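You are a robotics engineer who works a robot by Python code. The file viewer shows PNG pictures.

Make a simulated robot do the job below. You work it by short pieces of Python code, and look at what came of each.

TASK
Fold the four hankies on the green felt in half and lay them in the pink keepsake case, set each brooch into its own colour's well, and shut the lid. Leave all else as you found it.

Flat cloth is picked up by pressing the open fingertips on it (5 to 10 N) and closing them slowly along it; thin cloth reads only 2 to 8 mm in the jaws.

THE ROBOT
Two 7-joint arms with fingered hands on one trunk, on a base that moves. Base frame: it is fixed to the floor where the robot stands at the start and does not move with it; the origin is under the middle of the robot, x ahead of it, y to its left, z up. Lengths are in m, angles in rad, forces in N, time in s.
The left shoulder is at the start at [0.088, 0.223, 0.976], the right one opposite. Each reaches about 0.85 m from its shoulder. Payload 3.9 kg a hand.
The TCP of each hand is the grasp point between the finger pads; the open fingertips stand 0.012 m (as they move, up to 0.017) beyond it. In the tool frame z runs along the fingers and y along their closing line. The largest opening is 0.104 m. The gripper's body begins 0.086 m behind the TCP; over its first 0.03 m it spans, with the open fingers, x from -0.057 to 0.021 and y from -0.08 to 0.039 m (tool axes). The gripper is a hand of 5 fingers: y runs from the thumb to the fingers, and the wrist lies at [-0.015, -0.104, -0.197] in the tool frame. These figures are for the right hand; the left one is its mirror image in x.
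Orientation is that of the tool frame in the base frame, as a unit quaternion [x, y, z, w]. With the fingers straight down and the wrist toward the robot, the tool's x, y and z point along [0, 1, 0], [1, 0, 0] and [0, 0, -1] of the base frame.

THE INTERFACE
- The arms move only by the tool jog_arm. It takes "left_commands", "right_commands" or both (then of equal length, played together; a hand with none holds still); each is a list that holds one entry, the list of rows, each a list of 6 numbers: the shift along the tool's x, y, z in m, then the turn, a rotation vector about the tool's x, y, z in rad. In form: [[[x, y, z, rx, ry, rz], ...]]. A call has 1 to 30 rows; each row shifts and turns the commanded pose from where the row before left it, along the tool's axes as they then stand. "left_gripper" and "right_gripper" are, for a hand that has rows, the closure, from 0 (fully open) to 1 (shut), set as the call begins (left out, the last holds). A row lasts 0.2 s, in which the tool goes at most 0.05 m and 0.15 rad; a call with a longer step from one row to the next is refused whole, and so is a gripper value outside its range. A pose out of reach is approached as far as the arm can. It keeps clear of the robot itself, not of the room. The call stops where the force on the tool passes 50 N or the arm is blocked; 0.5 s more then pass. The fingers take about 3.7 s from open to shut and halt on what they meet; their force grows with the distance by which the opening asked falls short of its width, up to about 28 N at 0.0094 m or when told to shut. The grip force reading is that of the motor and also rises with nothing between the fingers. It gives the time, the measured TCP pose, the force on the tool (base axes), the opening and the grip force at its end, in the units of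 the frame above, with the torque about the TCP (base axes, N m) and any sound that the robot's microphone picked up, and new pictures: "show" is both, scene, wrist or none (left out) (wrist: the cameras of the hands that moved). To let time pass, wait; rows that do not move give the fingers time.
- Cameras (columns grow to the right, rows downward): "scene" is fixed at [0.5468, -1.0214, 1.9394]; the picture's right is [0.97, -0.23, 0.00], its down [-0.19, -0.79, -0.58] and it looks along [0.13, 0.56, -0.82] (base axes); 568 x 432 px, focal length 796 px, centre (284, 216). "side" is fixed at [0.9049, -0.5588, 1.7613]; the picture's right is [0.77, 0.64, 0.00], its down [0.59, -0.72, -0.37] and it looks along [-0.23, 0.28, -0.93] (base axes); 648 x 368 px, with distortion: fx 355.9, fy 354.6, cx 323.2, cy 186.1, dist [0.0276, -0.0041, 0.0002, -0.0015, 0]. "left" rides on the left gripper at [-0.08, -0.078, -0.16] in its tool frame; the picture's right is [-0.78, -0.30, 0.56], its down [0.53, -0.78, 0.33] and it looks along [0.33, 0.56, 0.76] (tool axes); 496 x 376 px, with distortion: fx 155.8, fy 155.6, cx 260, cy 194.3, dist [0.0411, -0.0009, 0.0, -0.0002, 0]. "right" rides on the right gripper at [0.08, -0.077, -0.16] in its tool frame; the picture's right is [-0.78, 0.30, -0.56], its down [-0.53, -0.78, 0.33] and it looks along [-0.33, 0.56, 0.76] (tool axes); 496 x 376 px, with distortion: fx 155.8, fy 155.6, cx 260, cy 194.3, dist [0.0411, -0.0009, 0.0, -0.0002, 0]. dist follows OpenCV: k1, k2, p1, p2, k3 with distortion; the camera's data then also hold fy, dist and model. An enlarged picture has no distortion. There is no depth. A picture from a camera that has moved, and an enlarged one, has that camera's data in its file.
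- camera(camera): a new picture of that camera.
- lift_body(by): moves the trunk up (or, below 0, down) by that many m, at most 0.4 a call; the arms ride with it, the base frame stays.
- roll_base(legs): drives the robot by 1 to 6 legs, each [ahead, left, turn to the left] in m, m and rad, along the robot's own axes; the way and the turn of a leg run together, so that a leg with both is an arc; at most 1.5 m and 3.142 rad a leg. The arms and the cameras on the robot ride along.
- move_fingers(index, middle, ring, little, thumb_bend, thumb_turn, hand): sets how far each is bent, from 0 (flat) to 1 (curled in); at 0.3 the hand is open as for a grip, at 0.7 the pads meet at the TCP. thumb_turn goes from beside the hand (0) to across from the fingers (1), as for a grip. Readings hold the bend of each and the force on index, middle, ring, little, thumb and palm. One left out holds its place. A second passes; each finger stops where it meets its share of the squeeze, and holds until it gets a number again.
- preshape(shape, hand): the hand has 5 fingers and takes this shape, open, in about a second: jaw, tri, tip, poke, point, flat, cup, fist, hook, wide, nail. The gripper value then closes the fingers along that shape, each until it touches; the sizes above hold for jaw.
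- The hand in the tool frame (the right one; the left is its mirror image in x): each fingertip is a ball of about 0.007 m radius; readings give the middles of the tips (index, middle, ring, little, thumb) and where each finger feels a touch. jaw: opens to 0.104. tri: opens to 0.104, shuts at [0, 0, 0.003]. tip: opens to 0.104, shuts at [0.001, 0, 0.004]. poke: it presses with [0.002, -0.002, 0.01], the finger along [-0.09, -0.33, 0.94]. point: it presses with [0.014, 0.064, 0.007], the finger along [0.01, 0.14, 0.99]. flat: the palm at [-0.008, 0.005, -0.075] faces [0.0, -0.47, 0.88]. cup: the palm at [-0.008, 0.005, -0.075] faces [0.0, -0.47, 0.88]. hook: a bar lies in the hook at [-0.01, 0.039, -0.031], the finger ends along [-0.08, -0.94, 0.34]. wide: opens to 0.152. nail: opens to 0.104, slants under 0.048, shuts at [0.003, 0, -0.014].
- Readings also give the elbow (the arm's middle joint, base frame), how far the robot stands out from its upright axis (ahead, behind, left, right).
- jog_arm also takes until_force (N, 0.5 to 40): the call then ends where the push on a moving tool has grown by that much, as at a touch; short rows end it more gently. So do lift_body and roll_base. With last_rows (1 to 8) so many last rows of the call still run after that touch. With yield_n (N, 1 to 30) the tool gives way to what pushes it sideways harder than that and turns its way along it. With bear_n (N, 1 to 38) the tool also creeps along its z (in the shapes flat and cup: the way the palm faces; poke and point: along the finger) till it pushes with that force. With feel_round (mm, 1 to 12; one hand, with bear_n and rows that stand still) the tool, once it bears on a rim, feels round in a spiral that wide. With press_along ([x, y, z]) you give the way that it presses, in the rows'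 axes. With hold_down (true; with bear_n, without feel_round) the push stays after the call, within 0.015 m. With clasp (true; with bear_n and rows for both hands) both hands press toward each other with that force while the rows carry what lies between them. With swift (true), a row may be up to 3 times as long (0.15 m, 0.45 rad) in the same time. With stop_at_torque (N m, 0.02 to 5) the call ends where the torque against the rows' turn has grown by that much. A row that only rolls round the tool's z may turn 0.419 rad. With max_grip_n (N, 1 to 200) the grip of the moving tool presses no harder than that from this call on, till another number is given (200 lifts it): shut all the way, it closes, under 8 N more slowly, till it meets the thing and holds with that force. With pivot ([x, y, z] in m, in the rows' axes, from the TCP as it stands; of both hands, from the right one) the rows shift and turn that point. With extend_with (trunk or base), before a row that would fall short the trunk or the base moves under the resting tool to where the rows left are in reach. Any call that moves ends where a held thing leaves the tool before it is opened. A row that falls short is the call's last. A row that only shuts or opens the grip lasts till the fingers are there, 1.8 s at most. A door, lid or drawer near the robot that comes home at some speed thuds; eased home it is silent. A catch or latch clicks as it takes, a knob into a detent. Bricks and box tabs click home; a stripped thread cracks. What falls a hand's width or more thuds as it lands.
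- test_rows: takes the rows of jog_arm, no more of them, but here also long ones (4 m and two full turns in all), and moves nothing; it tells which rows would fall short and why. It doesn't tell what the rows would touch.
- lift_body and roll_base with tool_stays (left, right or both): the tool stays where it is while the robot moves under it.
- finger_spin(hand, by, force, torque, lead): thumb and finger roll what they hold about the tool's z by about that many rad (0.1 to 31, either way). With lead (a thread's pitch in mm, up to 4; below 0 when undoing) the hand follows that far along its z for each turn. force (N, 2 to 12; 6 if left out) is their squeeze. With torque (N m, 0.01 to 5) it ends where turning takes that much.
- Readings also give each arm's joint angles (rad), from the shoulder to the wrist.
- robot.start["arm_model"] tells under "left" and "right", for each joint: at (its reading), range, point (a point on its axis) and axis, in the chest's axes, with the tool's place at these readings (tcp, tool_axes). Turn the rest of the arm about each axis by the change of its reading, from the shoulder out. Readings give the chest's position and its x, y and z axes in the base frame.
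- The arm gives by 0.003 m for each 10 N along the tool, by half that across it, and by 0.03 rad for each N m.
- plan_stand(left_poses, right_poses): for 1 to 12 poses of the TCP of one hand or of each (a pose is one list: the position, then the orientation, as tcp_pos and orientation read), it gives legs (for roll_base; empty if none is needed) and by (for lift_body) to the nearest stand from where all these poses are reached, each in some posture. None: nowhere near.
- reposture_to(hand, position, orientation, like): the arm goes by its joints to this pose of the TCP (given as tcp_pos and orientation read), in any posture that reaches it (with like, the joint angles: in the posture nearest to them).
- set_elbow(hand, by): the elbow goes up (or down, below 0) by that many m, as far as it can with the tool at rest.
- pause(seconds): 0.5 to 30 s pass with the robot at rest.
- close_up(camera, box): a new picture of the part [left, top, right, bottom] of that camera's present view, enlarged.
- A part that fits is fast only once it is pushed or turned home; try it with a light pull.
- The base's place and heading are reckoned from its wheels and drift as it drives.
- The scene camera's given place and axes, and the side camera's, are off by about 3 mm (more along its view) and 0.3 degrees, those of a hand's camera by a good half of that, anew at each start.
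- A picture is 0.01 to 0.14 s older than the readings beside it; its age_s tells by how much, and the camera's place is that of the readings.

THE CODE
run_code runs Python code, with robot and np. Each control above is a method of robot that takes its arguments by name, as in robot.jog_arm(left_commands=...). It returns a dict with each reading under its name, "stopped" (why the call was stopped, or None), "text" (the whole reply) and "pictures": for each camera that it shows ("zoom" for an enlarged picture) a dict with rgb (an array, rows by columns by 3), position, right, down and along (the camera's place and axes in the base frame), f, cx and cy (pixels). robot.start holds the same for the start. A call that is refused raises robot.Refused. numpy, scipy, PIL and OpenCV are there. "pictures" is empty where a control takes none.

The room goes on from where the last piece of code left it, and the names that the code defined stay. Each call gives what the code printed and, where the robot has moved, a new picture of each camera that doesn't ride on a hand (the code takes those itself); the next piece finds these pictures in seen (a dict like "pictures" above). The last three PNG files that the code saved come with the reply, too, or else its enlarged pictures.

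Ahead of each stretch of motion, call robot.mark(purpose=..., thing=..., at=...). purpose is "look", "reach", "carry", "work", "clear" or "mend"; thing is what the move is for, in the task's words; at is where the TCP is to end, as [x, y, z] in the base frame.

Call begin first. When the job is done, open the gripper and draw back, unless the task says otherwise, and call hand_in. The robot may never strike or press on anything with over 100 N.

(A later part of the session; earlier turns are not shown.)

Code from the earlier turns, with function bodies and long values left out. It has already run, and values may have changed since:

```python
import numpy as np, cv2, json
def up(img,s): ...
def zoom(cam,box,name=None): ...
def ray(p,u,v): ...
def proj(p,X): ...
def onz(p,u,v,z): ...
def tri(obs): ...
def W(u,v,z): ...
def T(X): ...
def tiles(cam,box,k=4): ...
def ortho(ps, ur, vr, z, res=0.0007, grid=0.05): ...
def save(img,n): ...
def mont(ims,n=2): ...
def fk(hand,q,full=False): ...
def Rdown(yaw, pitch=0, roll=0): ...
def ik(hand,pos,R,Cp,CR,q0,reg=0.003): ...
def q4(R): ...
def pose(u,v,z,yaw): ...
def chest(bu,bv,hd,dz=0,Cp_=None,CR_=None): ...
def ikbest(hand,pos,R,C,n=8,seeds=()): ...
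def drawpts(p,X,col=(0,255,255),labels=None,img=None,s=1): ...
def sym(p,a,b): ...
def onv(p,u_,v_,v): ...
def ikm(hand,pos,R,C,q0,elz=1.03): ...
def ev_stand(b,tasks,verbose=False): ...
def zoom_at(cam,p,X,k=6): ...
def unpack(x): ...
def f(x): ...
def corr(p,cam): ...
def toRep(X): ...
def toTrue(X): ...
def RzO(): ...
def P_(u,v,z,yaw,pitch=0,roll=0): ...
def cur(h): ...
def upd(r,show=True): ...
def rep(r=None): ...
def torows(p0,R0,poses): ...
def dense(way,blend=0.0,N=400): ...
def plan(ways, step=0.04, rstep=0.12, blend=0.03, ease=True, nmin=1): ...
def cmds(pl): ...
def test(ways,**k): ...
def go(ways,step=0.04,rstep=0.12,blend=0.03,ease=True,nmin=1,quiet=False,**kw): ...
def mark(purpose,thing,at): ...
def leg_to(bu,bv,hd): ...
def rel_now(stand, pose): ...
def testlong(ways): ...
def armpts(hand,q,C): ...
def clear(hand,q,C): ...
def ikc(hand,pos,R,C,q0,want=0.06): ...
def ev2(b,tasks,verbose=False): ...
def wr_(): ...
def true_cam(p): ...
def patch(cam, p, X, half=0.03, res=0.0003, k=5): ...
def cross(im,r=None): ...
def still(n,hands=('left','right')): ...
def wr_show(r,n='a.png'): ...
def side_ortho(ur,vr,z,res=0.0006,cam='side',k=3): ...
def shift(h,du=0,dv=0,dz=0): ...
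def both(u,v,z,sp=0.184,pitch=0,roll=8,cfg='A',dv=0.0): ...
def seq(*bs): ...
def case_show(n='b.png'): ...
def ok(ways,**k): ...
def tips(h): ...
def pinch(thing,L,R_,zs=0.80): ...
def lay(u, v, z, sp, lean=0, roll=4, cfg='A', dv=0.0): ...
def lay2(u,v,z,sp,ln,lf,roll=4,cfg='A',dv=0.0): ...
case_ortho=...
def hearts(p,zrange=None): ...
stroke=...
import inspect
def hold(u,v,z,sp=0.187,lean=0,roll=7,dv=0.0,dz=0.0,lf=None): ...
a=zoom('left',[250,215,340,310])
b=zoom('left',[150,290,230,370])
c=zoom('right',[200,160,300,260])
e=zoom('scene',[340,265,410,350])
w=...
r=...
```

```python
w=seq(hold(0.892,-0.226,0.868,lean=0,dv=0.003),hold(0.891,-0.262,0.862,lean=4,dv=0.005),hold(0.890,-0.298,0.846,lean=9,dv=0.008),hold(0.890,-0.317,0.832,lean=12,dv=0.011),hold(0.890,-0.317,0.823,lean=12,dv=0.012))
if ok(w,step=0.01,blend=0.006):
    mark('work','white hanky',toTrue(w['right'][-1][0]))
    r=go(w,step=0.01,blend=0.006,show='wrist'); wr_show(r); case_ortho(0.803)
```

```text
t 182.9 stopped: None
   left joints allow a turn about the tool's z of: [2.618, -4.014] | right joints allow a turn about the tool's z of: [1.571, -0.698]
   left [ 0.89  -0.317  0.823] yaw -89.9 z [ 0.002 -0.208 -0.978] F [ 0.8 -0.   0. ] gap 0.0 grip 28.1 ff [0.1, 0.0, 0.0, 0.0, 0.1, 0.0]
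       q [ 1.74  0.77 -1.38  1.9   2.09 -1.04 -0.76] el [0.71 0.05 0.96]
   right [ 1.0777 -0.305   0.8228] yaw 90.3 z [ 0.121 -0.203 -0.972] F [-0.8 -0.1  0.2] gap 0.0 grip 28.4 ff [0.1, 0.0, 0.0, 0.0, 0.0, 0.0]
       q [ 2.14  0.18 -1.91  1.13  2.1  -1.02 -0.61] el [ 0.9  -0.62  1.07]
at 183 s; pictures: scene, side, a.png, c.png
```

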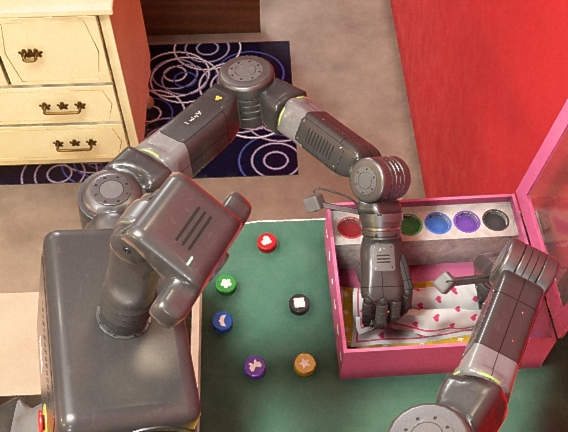

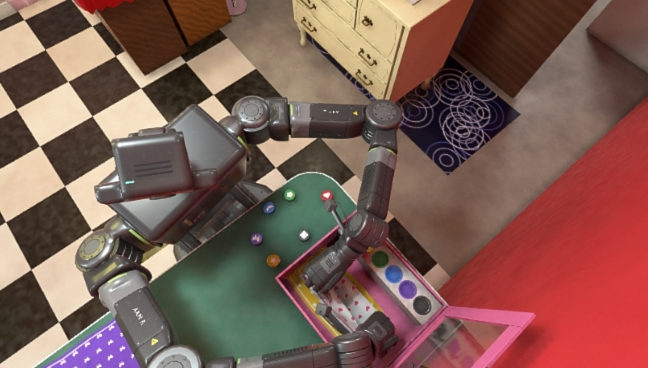

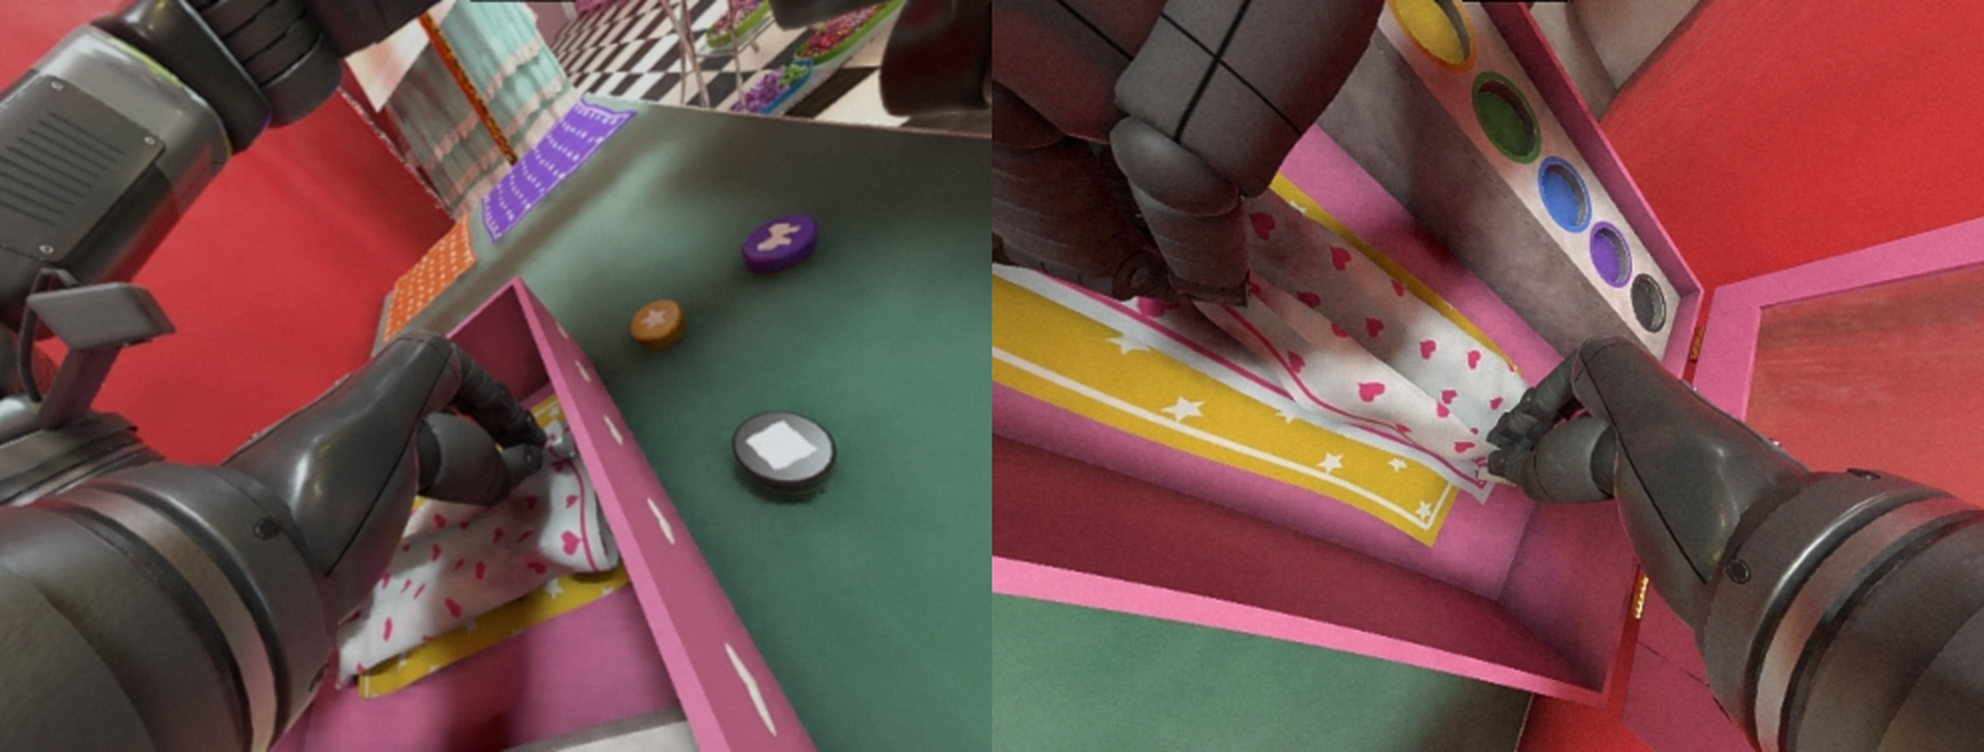

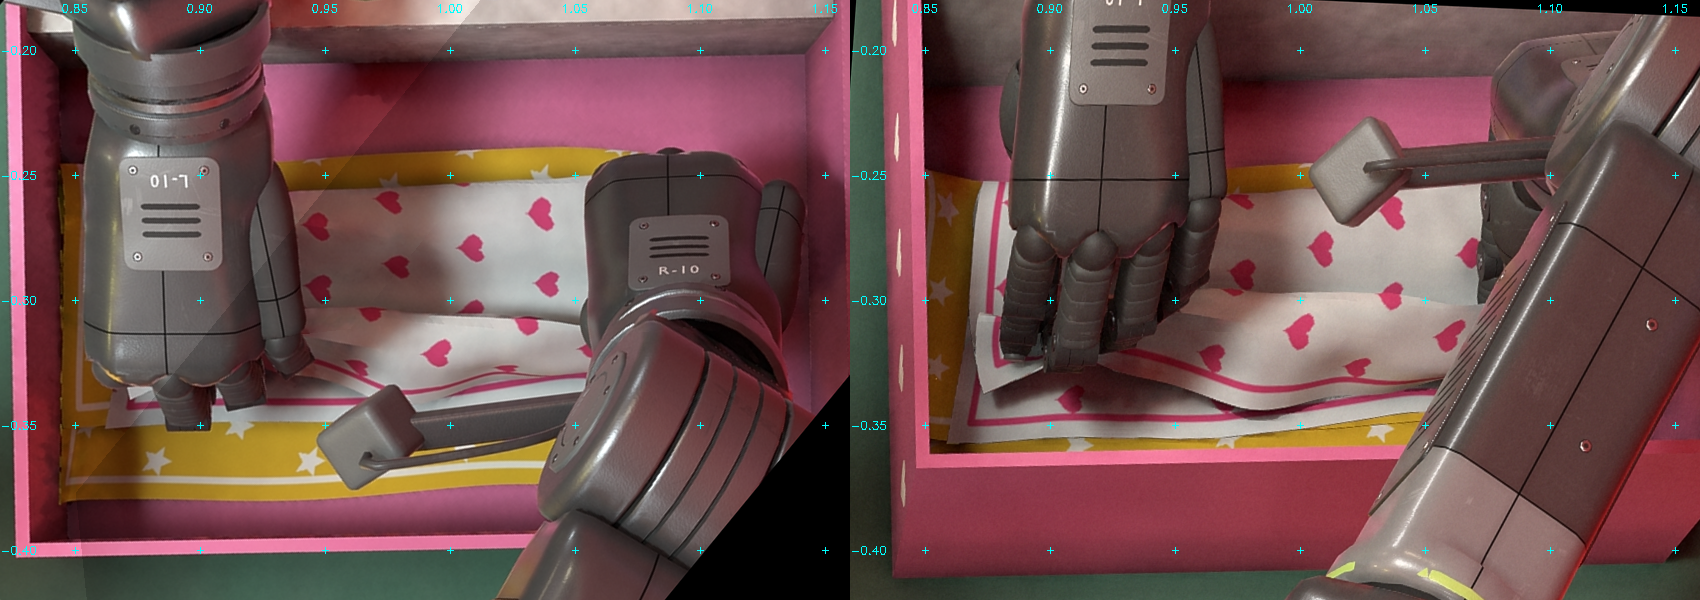

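```python
mark('clear','white hanky',toTrue(cur('right')[0])+[0,0,0.1])
upd(robot.jog_arm(**still(4),left_gripper=0.75,right_gripper=0.75))
w={h:[shift(h,0,0.002,0.03),shift(h,0,0.004,0.11)] for h in ('left','right')}
r=go(w,step=0.02,show='wrist'); wr_show(r); case_ortho(0.803)
```

```text
t 184.4 stopped: None
   left joints allow a turn about the tool's z of: [2.618, -4.014] | right joints allow a turn about the tool's z of: [1.571, -0.698]
   left [ 0.8899 -0.317   0.8229] yaw -90.0 z [-0.    -0.208 -0.978] F [0.1 0.1 0. ] gap 0.0262 grip 0.1 ff [0.1, 0.1, 0.0, 0.0, 0.0, 0.0]
       q [ 1.74  0.77 -1.38  1.9   2.09 -1.04 -0.76] el [0.71 0.05 0.96]
   right [ 1.0778 -0.3049  0.8227] yaw 90.3 z [ 0.121 -0.203 -0.972] F [ 0.3 -0.   0.1] gap 0.0277 grip 0.0 ff [0.1, 0.0, 0.1, 0.0, 0.1, 0.1]
       q [ 2.14  0.18 -1.91  1.13  2.1  -1.02 -0.61] el [ 0.9  -0.62  1.07]
t 186.3 stopped: None
   left joints allow a turn about the tool's z of: [2.443, -4.014] | right joints allow a turn about the tool's z of: [1.745, -0.349]
   left [ 0.8903 -0.3133  0.9325] yaw -90.0 z [-0.    -0.208 -0.978] F [-0.3 -0.1 -0.5] gap 0.0262 grip 0.0 ff [0.0, 0.0, 0.0, 0.0, 0.0, 0.0]
       q [ 1.93  0.73 -1.26  1.82  2.23 -1.21 -0.65] el [0.72 0.04 1.  ]
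   right [ 1.0775 -0.2998  0.9325] yaw 90.3 z [ 0.119 -0.201 -0.972] F [ 0.1  0.2 -0.3] gap 0.0275 grip 0.1 ff [0.0, 0.0, 0.0, 0.1, 0.1, 0.1]
       q [ 2.28  0.12 -1.81  0.95  2.18 -1.25 -0.65] el [ 0.89 -0.6   1.11]
at 186 s; pictures: scene, side, a.png, c.png
```

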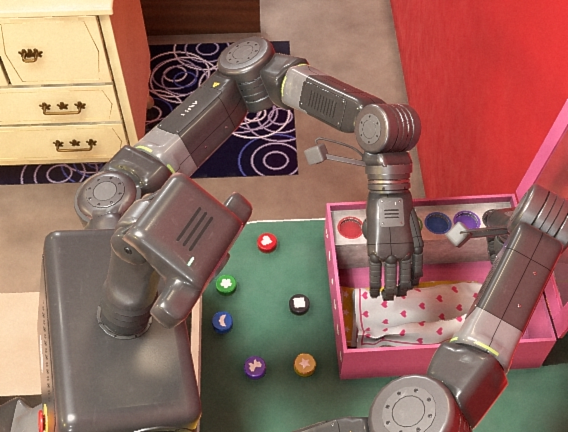

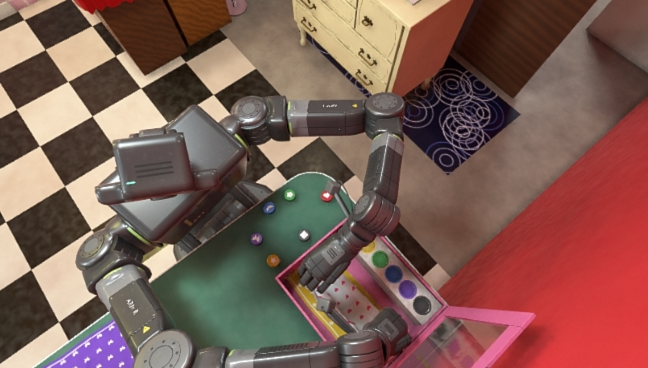

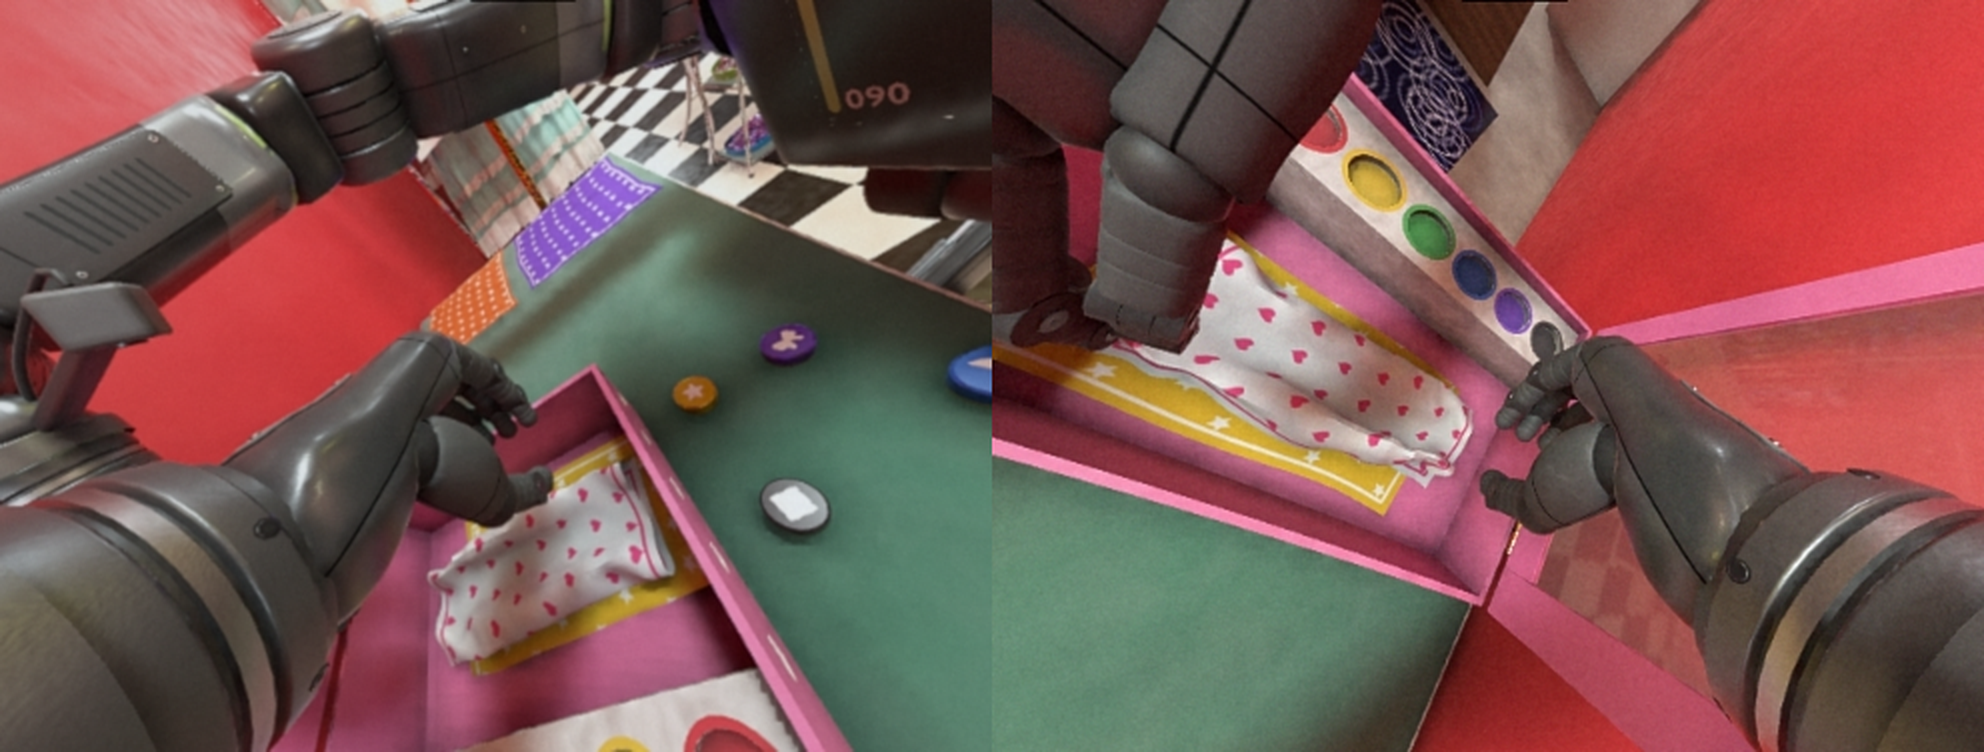

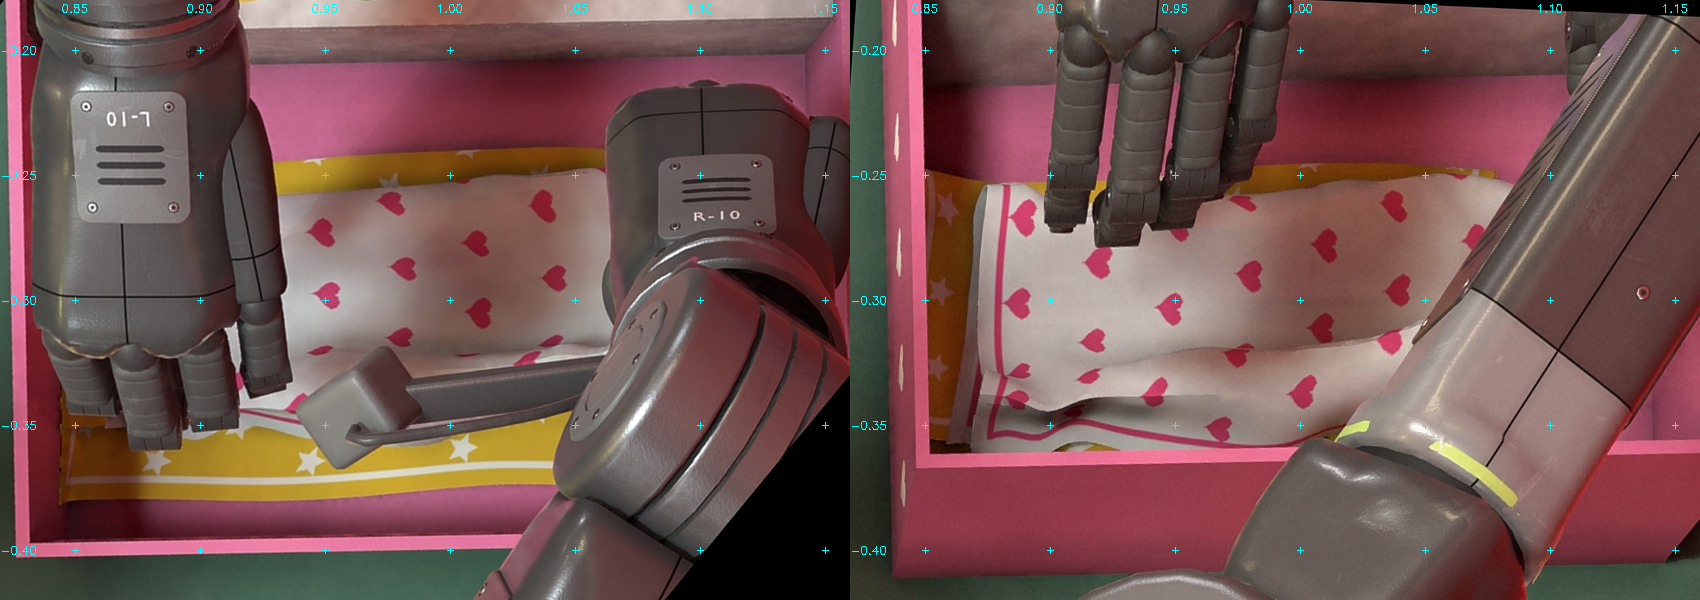

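```python
ps=[true_cam(x) for x in tiles('right',[40,110,260,270],3)]
im=ortho(ps,(0.82,1.16),(-0.42,-0.18),0.805,0.0004)
ps=[true_cam(x) for x in tiles('left',[200,210,360,345],3)]
im2=ortho(ps,(0.82,1.16),(-0.42,-0.18),0.805,0.0004)
save(np.hstack([im,im2]),'b.png')
a=zoom('right',[170,185,255,255]); b=zoom('left',[280,215,360,300])
save(mont([np.array(up(x['rgb'],2)) for x in (a,b)]),'a.png')
```

```text
at 186 s; pictures: b.png, a.png
```

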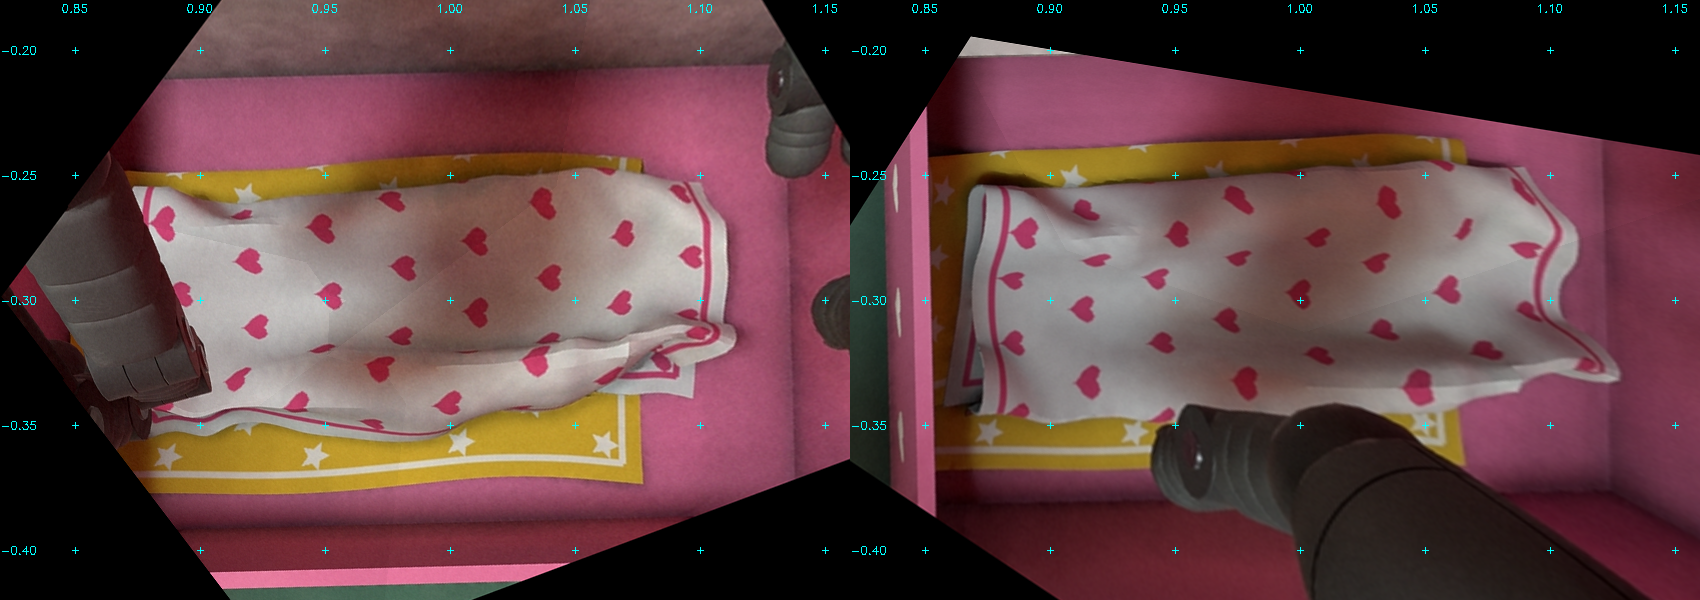

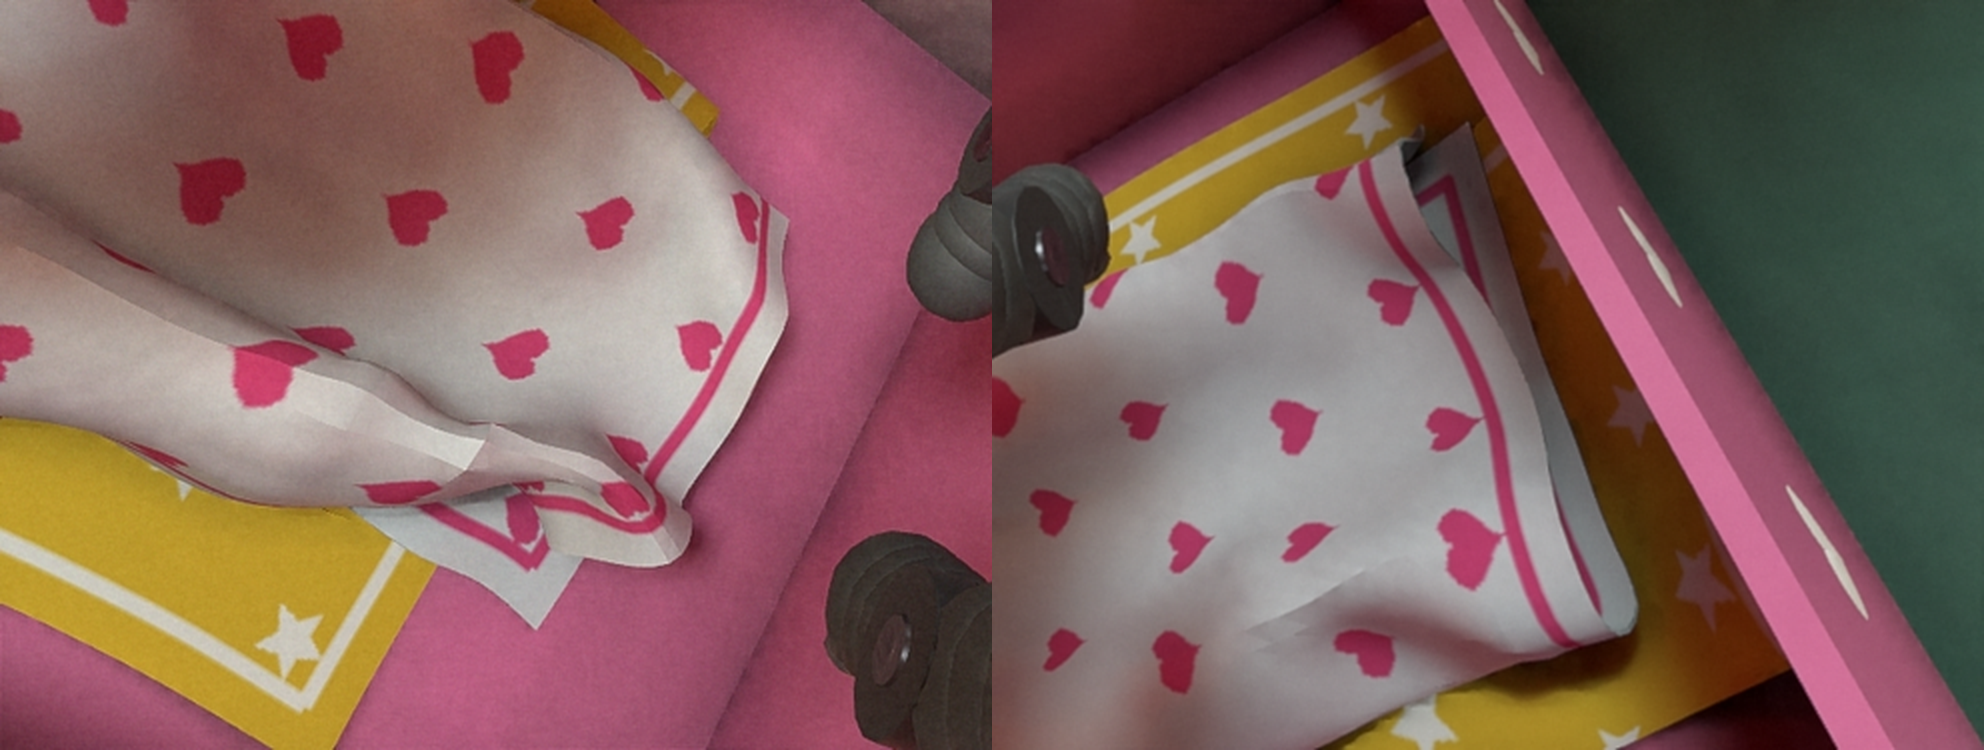

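```python
pl,pr=[true_cam(x) for x in wr_()]
CL,CR_=T(pl['position']),T(pr['position']); print(CL,CR_)
def tri2(a,b,C1,C2,z):
    A=np.zeros((3,3)); bb=np.zeros(3); L=[]
    for q,C in ((a,C1),(b,C2)):
        dd=np.array([q[0],q[1],z])-C; dd/=np.linalg.norm(dd); M=np.eye(3)-np.outer(dd,dd); A+=M; bb+=M@C; L.append((C,dd))
    X=np.linalg.solve(A,bb); return X.round(4),round(float(np.linalg.norm(np.cross(X-L[0][0],L[0][1])))*1000,1)
px=lambda x,y,off=0:(0.82+(x-off)*0.0004,-0.18-y*0.0004)
for nm,a,b in [('h1',(163,223),(1025,233)),('h2',(243,215),(1086,210)),('h3',(249,261),(1096,261)),('h4',(257,327),(1082,308)),('h5',(238,378),(1088,382)),('h6',(321,228),(1177,233)),('h7',(329,295),(1156,279)),('h8',(391,201),(1239,200)),('h9',(403,268),(1239,258)),('h10',(400,336),(1227,320)),('h11',(379,369),(1245,383)),('h12',(475,241),(1318,237)),('h13',(476,312),(1299,294)),('h14',(543,203),(1389,202)),('h15',(549,278),(1377,262)),('h16',(537,361),(1419,386)),('h17',(623,233),(1463,229)),('h18',(620,302),(1447,290)),('h19',(691,256),(1524,249)),('farridge',(735,340),(1619,377)),('foldfar',(702,183),(1524,168)),('yel',(643,160),(1465,142))]:
    print(nm,tri2(px(*a),px(*b,850),CR_,CL,0.805))
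```

```text
[ 0.8103 -0.2054  1.0727] [ 0.98   -0.3467  1.0957]
h1 (array([ 0.8877, -0.2713,  0.8127]), 0.0)
h2 (array([ 0.9162, -0.2649,  0.8006]), 0.1)
h3 (array([ 0.9191, -0.2844,  0.8038]), 0.4)
h4 (array([ 0.9193, -0.309 ,  0.7885]), 0.3)
h5 (array([ 0.9151, -0.3317,  0.8063]), 0.6)
h6 (array([ 0.9488, -0.2722,  0.8088]), 0.0)
h7 (array([ 0.9499, -0.2959,  0.7905]), 0.5)
h8 (array([ 0.9763, -0.2602,  0.8039]), 0.1)
h9 (array([ 0.9811, -0.2856,  0.7963]), 0.2)
h10 (array([ 0.9797, -0.3132,  0.7907]), 0.5)
h11 (array([ 0.9718, -0.3283,  0.815 ]), 0.1)
h12 (array([ 1.0103, -0.2756,  0.8011]), 0.2)
h13 (array([ 1.0118, -0.3029,  0.7884]), 0.6)
h14 (array([ 1.0373, -0.261 ,  0.8033]), 0.3)
h15 (array([ 1.0423, -0.2887,  0.7913]), 0.2)
h16 (array([ 1.0314, -0.3257,  0.8231]), 0.1)
h17 (array([ 1.0703, -0.2724,  0.8002]), 0.6)
h18 (array([ 1.0711, -0.2996,  0.7926]), 0.9)
h19 (array([ 1.099 , -0.2813,  0.7968]), 0.9)
farridge (array([ 1.1026, -0.3195,  0.8273]), 1.5)
foldfar (array([ 1.1065, -0.249 ,  0.7896]), 0.9)
yel (array([ 1.0825, -0.2385,  0.7882]), 0.5)
at 186 s; pictures: none, as the robot has not moved
```

```python
w=seq(hold(0.897,-0.290,0.87,sp=0.16,lean=0,roll=4),hold(0.90,-0.287,0.83,sp=0.15,lean=-6,roll=3),hold(0.90,-0.287,0.805,sp=0.15,lean=-6,roll=3))
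if ok(w,step=0.02,blend=0.015):
    mark('reach','white hanky',toTrue(w['right'][-1][0]))
    go(w,step=0.02,blend=0.015,left_gripper=0.97,right_gripper=0.97)
    mark('work','white hanky',toTrue(w['right'][-1][0])+W(0,0.028,0))
    r=upd(robot.jog_arm(**still(3),bear_n=1.2,show='wrist')); wr_show(r); case_ortho(0.80)
```

```text
t 188.4 stopped: None
   left joints allow a turn about the tool's z of: [1.745, -3.665] | right joints allow a turn about the tool's z of: [0.524, -1.047]
   left [ 0.8996 -0.2872  0.8055] yaw -90.0 z [-0.002  0.106 -0.994] F [ 0.  -0.1  0.4] gap 0.0032 grip 0.0 ff [0.0, 0.0, 0.0, 0.0, 0.1, 0.0]
       q [ 1.88  0.69 -1.5   1.86  1.93 -1.21 -0.63] el [0.73 0.03 0.99]
   right [ 1.0507 -0.2883  0.8053] yaw 90.1 z [ 0.061  0.102 -0.993] F [0.2 0.1 0. ] gap 0.0038 grip 0.0 ff [0.1, 0.1, 0.0, 0.0, 0.1, 0.1]
       q [ 2.04  0.36 -1.83  1.36  2.14 -0.74 -0.62] el [ 0.91 -0.68  1.03]
t 189.4 stopped: None
   left joints allow a turn about the tool's z of: [1.745, -3.665] | right joints allow a turn about the tool's z of: [0.349, -1.047]
   left [ 0.8996 -0.2866  0.8042] yaw -90.0 z [-0.002  0.106 -0.994] F [-0.   0.2  0.1] gap 0.003 grip 0.0 ff [0.1, 0.1, 0.0, 0.0, 0.0, 0.0]
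       q [ 1.88  0.69 -1.5   1.86  1.93 -1.21 -0.63] el [0.73 0.03 0.99]
   right [ 1.0507 -0.2877  0.8031] yaw 90.1 z [ 0.061  0.102 -0.993] F [ 0.   0.  -0.1] gap 0.0038 grip 0.0 ff [0.0, 0.1, 0.0, 0.1, 0.0, 0.1]
       q [ 2.04  0.36 -1.83  1.35  2.14 -0.74 -0.62] el [ 0.91 -0.68  1.03]
at 189 s; pictures: scene, side, a.png, c.png
```

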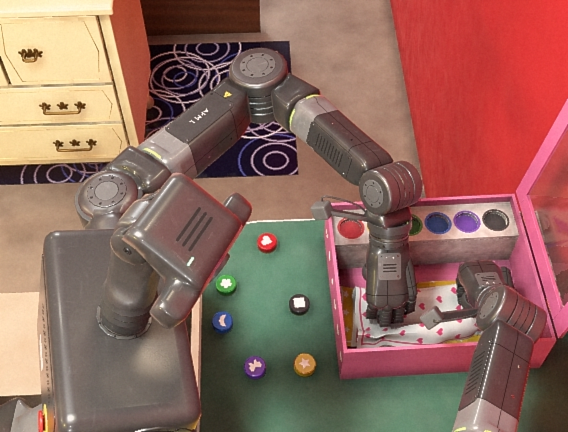

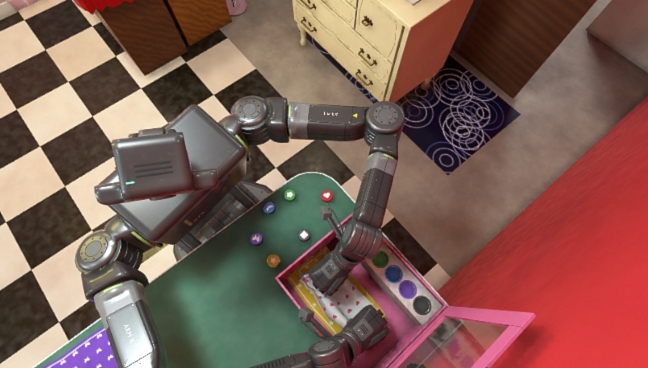

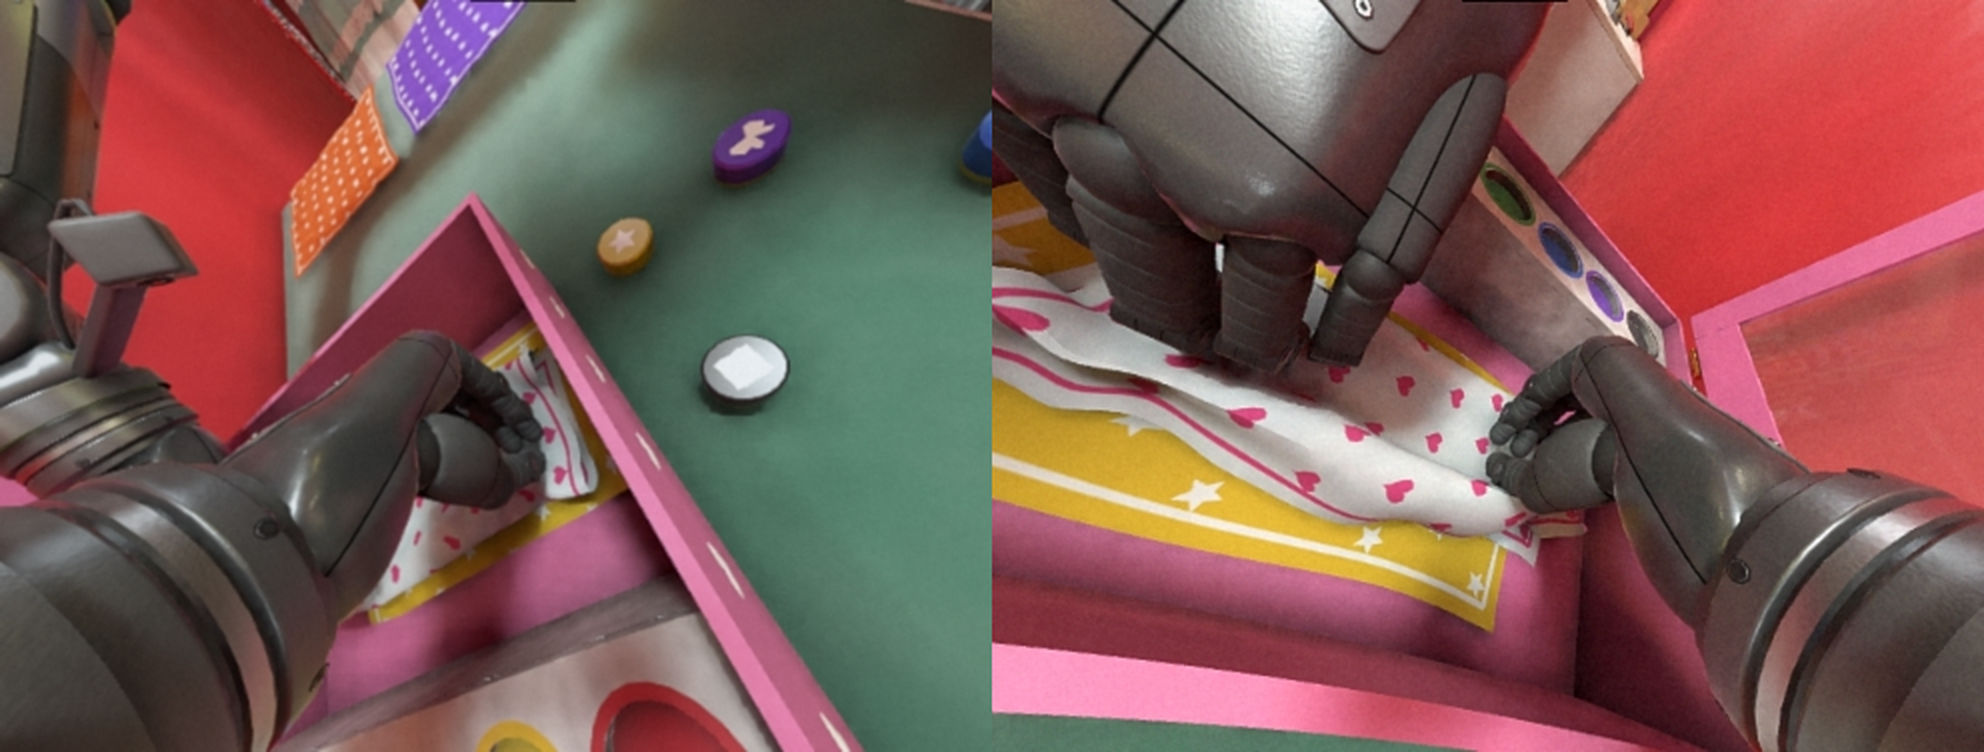

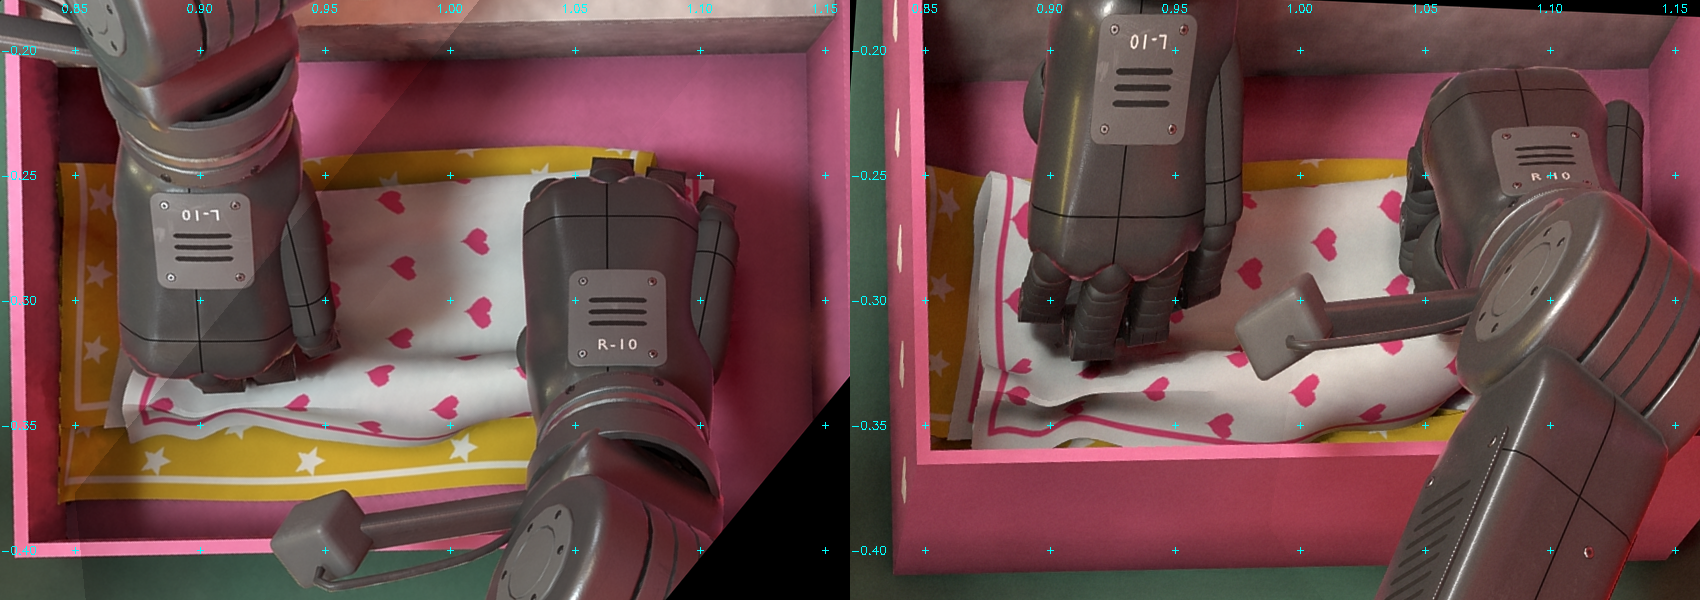

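```python
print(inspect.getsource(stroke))
w={h:[shift(h,0,0,-0.002)] for h in ('left','right')}
r=upd(robot.jog_arm(**cmds(plan(w,nmin=4,ease=False)),bear_n=1.3))
```

```text
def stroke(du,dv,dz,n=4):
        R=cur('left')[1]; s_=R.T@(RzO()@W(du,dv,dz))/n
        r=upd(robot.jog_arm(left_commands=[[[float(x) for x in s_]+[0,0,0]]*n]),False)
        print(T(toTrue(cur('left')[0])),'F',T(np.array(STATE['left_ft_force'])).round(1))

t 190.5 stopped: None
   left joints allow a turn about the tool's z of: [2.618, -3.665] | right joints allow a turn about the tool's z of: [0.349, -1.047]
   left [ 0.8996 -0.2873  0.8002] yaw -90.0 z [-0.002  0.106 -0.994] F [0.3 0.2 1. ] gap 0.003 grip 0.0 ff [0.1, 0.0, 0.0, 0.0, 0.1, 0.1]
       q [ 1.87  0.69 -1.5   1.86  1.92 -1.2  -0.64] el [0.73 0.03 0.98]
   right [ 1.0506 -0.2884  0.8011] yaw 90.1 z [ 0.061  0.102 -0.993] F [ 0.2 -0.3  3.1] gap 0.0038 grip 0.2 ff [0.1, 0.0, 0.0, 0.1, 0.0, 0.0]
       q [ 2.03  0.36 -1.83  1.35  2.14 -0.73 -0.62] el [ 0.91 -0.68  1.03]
at 191 s; pictures: scene, side
```

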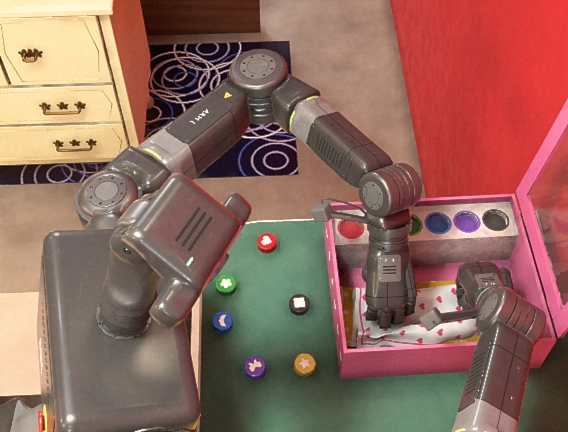

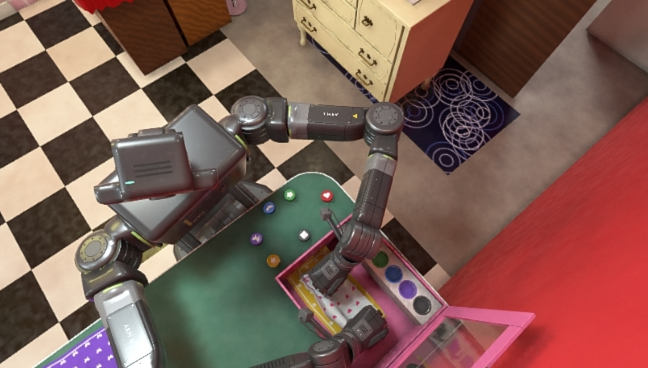

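```python
w={'left':[shift('left',0,0.001,0.0002),shift('left',0,0.015,0.0003)],'right':[shift('right',0,0.001,0.0011),shift('right',0,0.015,0.0012)]}
r=go(w,step=0.003,blend=0.0,ease=False,show='wrist'); wr_show(r); case_ortho(0.795)
```

```text
t 192.2 stopped: None
   left joints allow a turn about the tool's z of: [1.745, -3.84] | right joints allow a turn about the tool's z of: [0.524, -1.047]
   left [ 0.8997 -0.2714  0.8004] yaw -90.0 z [-0.002  0.106 -0.994] F [ 0.4 -0.3  0.3] gap 0.003 grip 0.0 ff [0.0, 0.0, 0.0, 0.1, 0.0, 0.0]
       q [ 1.86  0.72 -1.49  1.86  1.93 -1.22 -0.67] el [0.72 0.04 0.98]
   right [ 1.0509 -0.2726  0.8013] yaw 90.1 z [ 0.061  0.1   -0.993] F [-0.1 -0.2  0.2] gap 0.0054 grip 3.6 ff [0.1, 0.0, 0.1, 0.0, 0.0, 0.1]
       q [ 2.02  0.31 -1.82  1.31  2.13 -0.74 -0.61] el [ 0.91 -0.66  1.03]
at 192 s; pictures: scene, side, a.png, c.png
```

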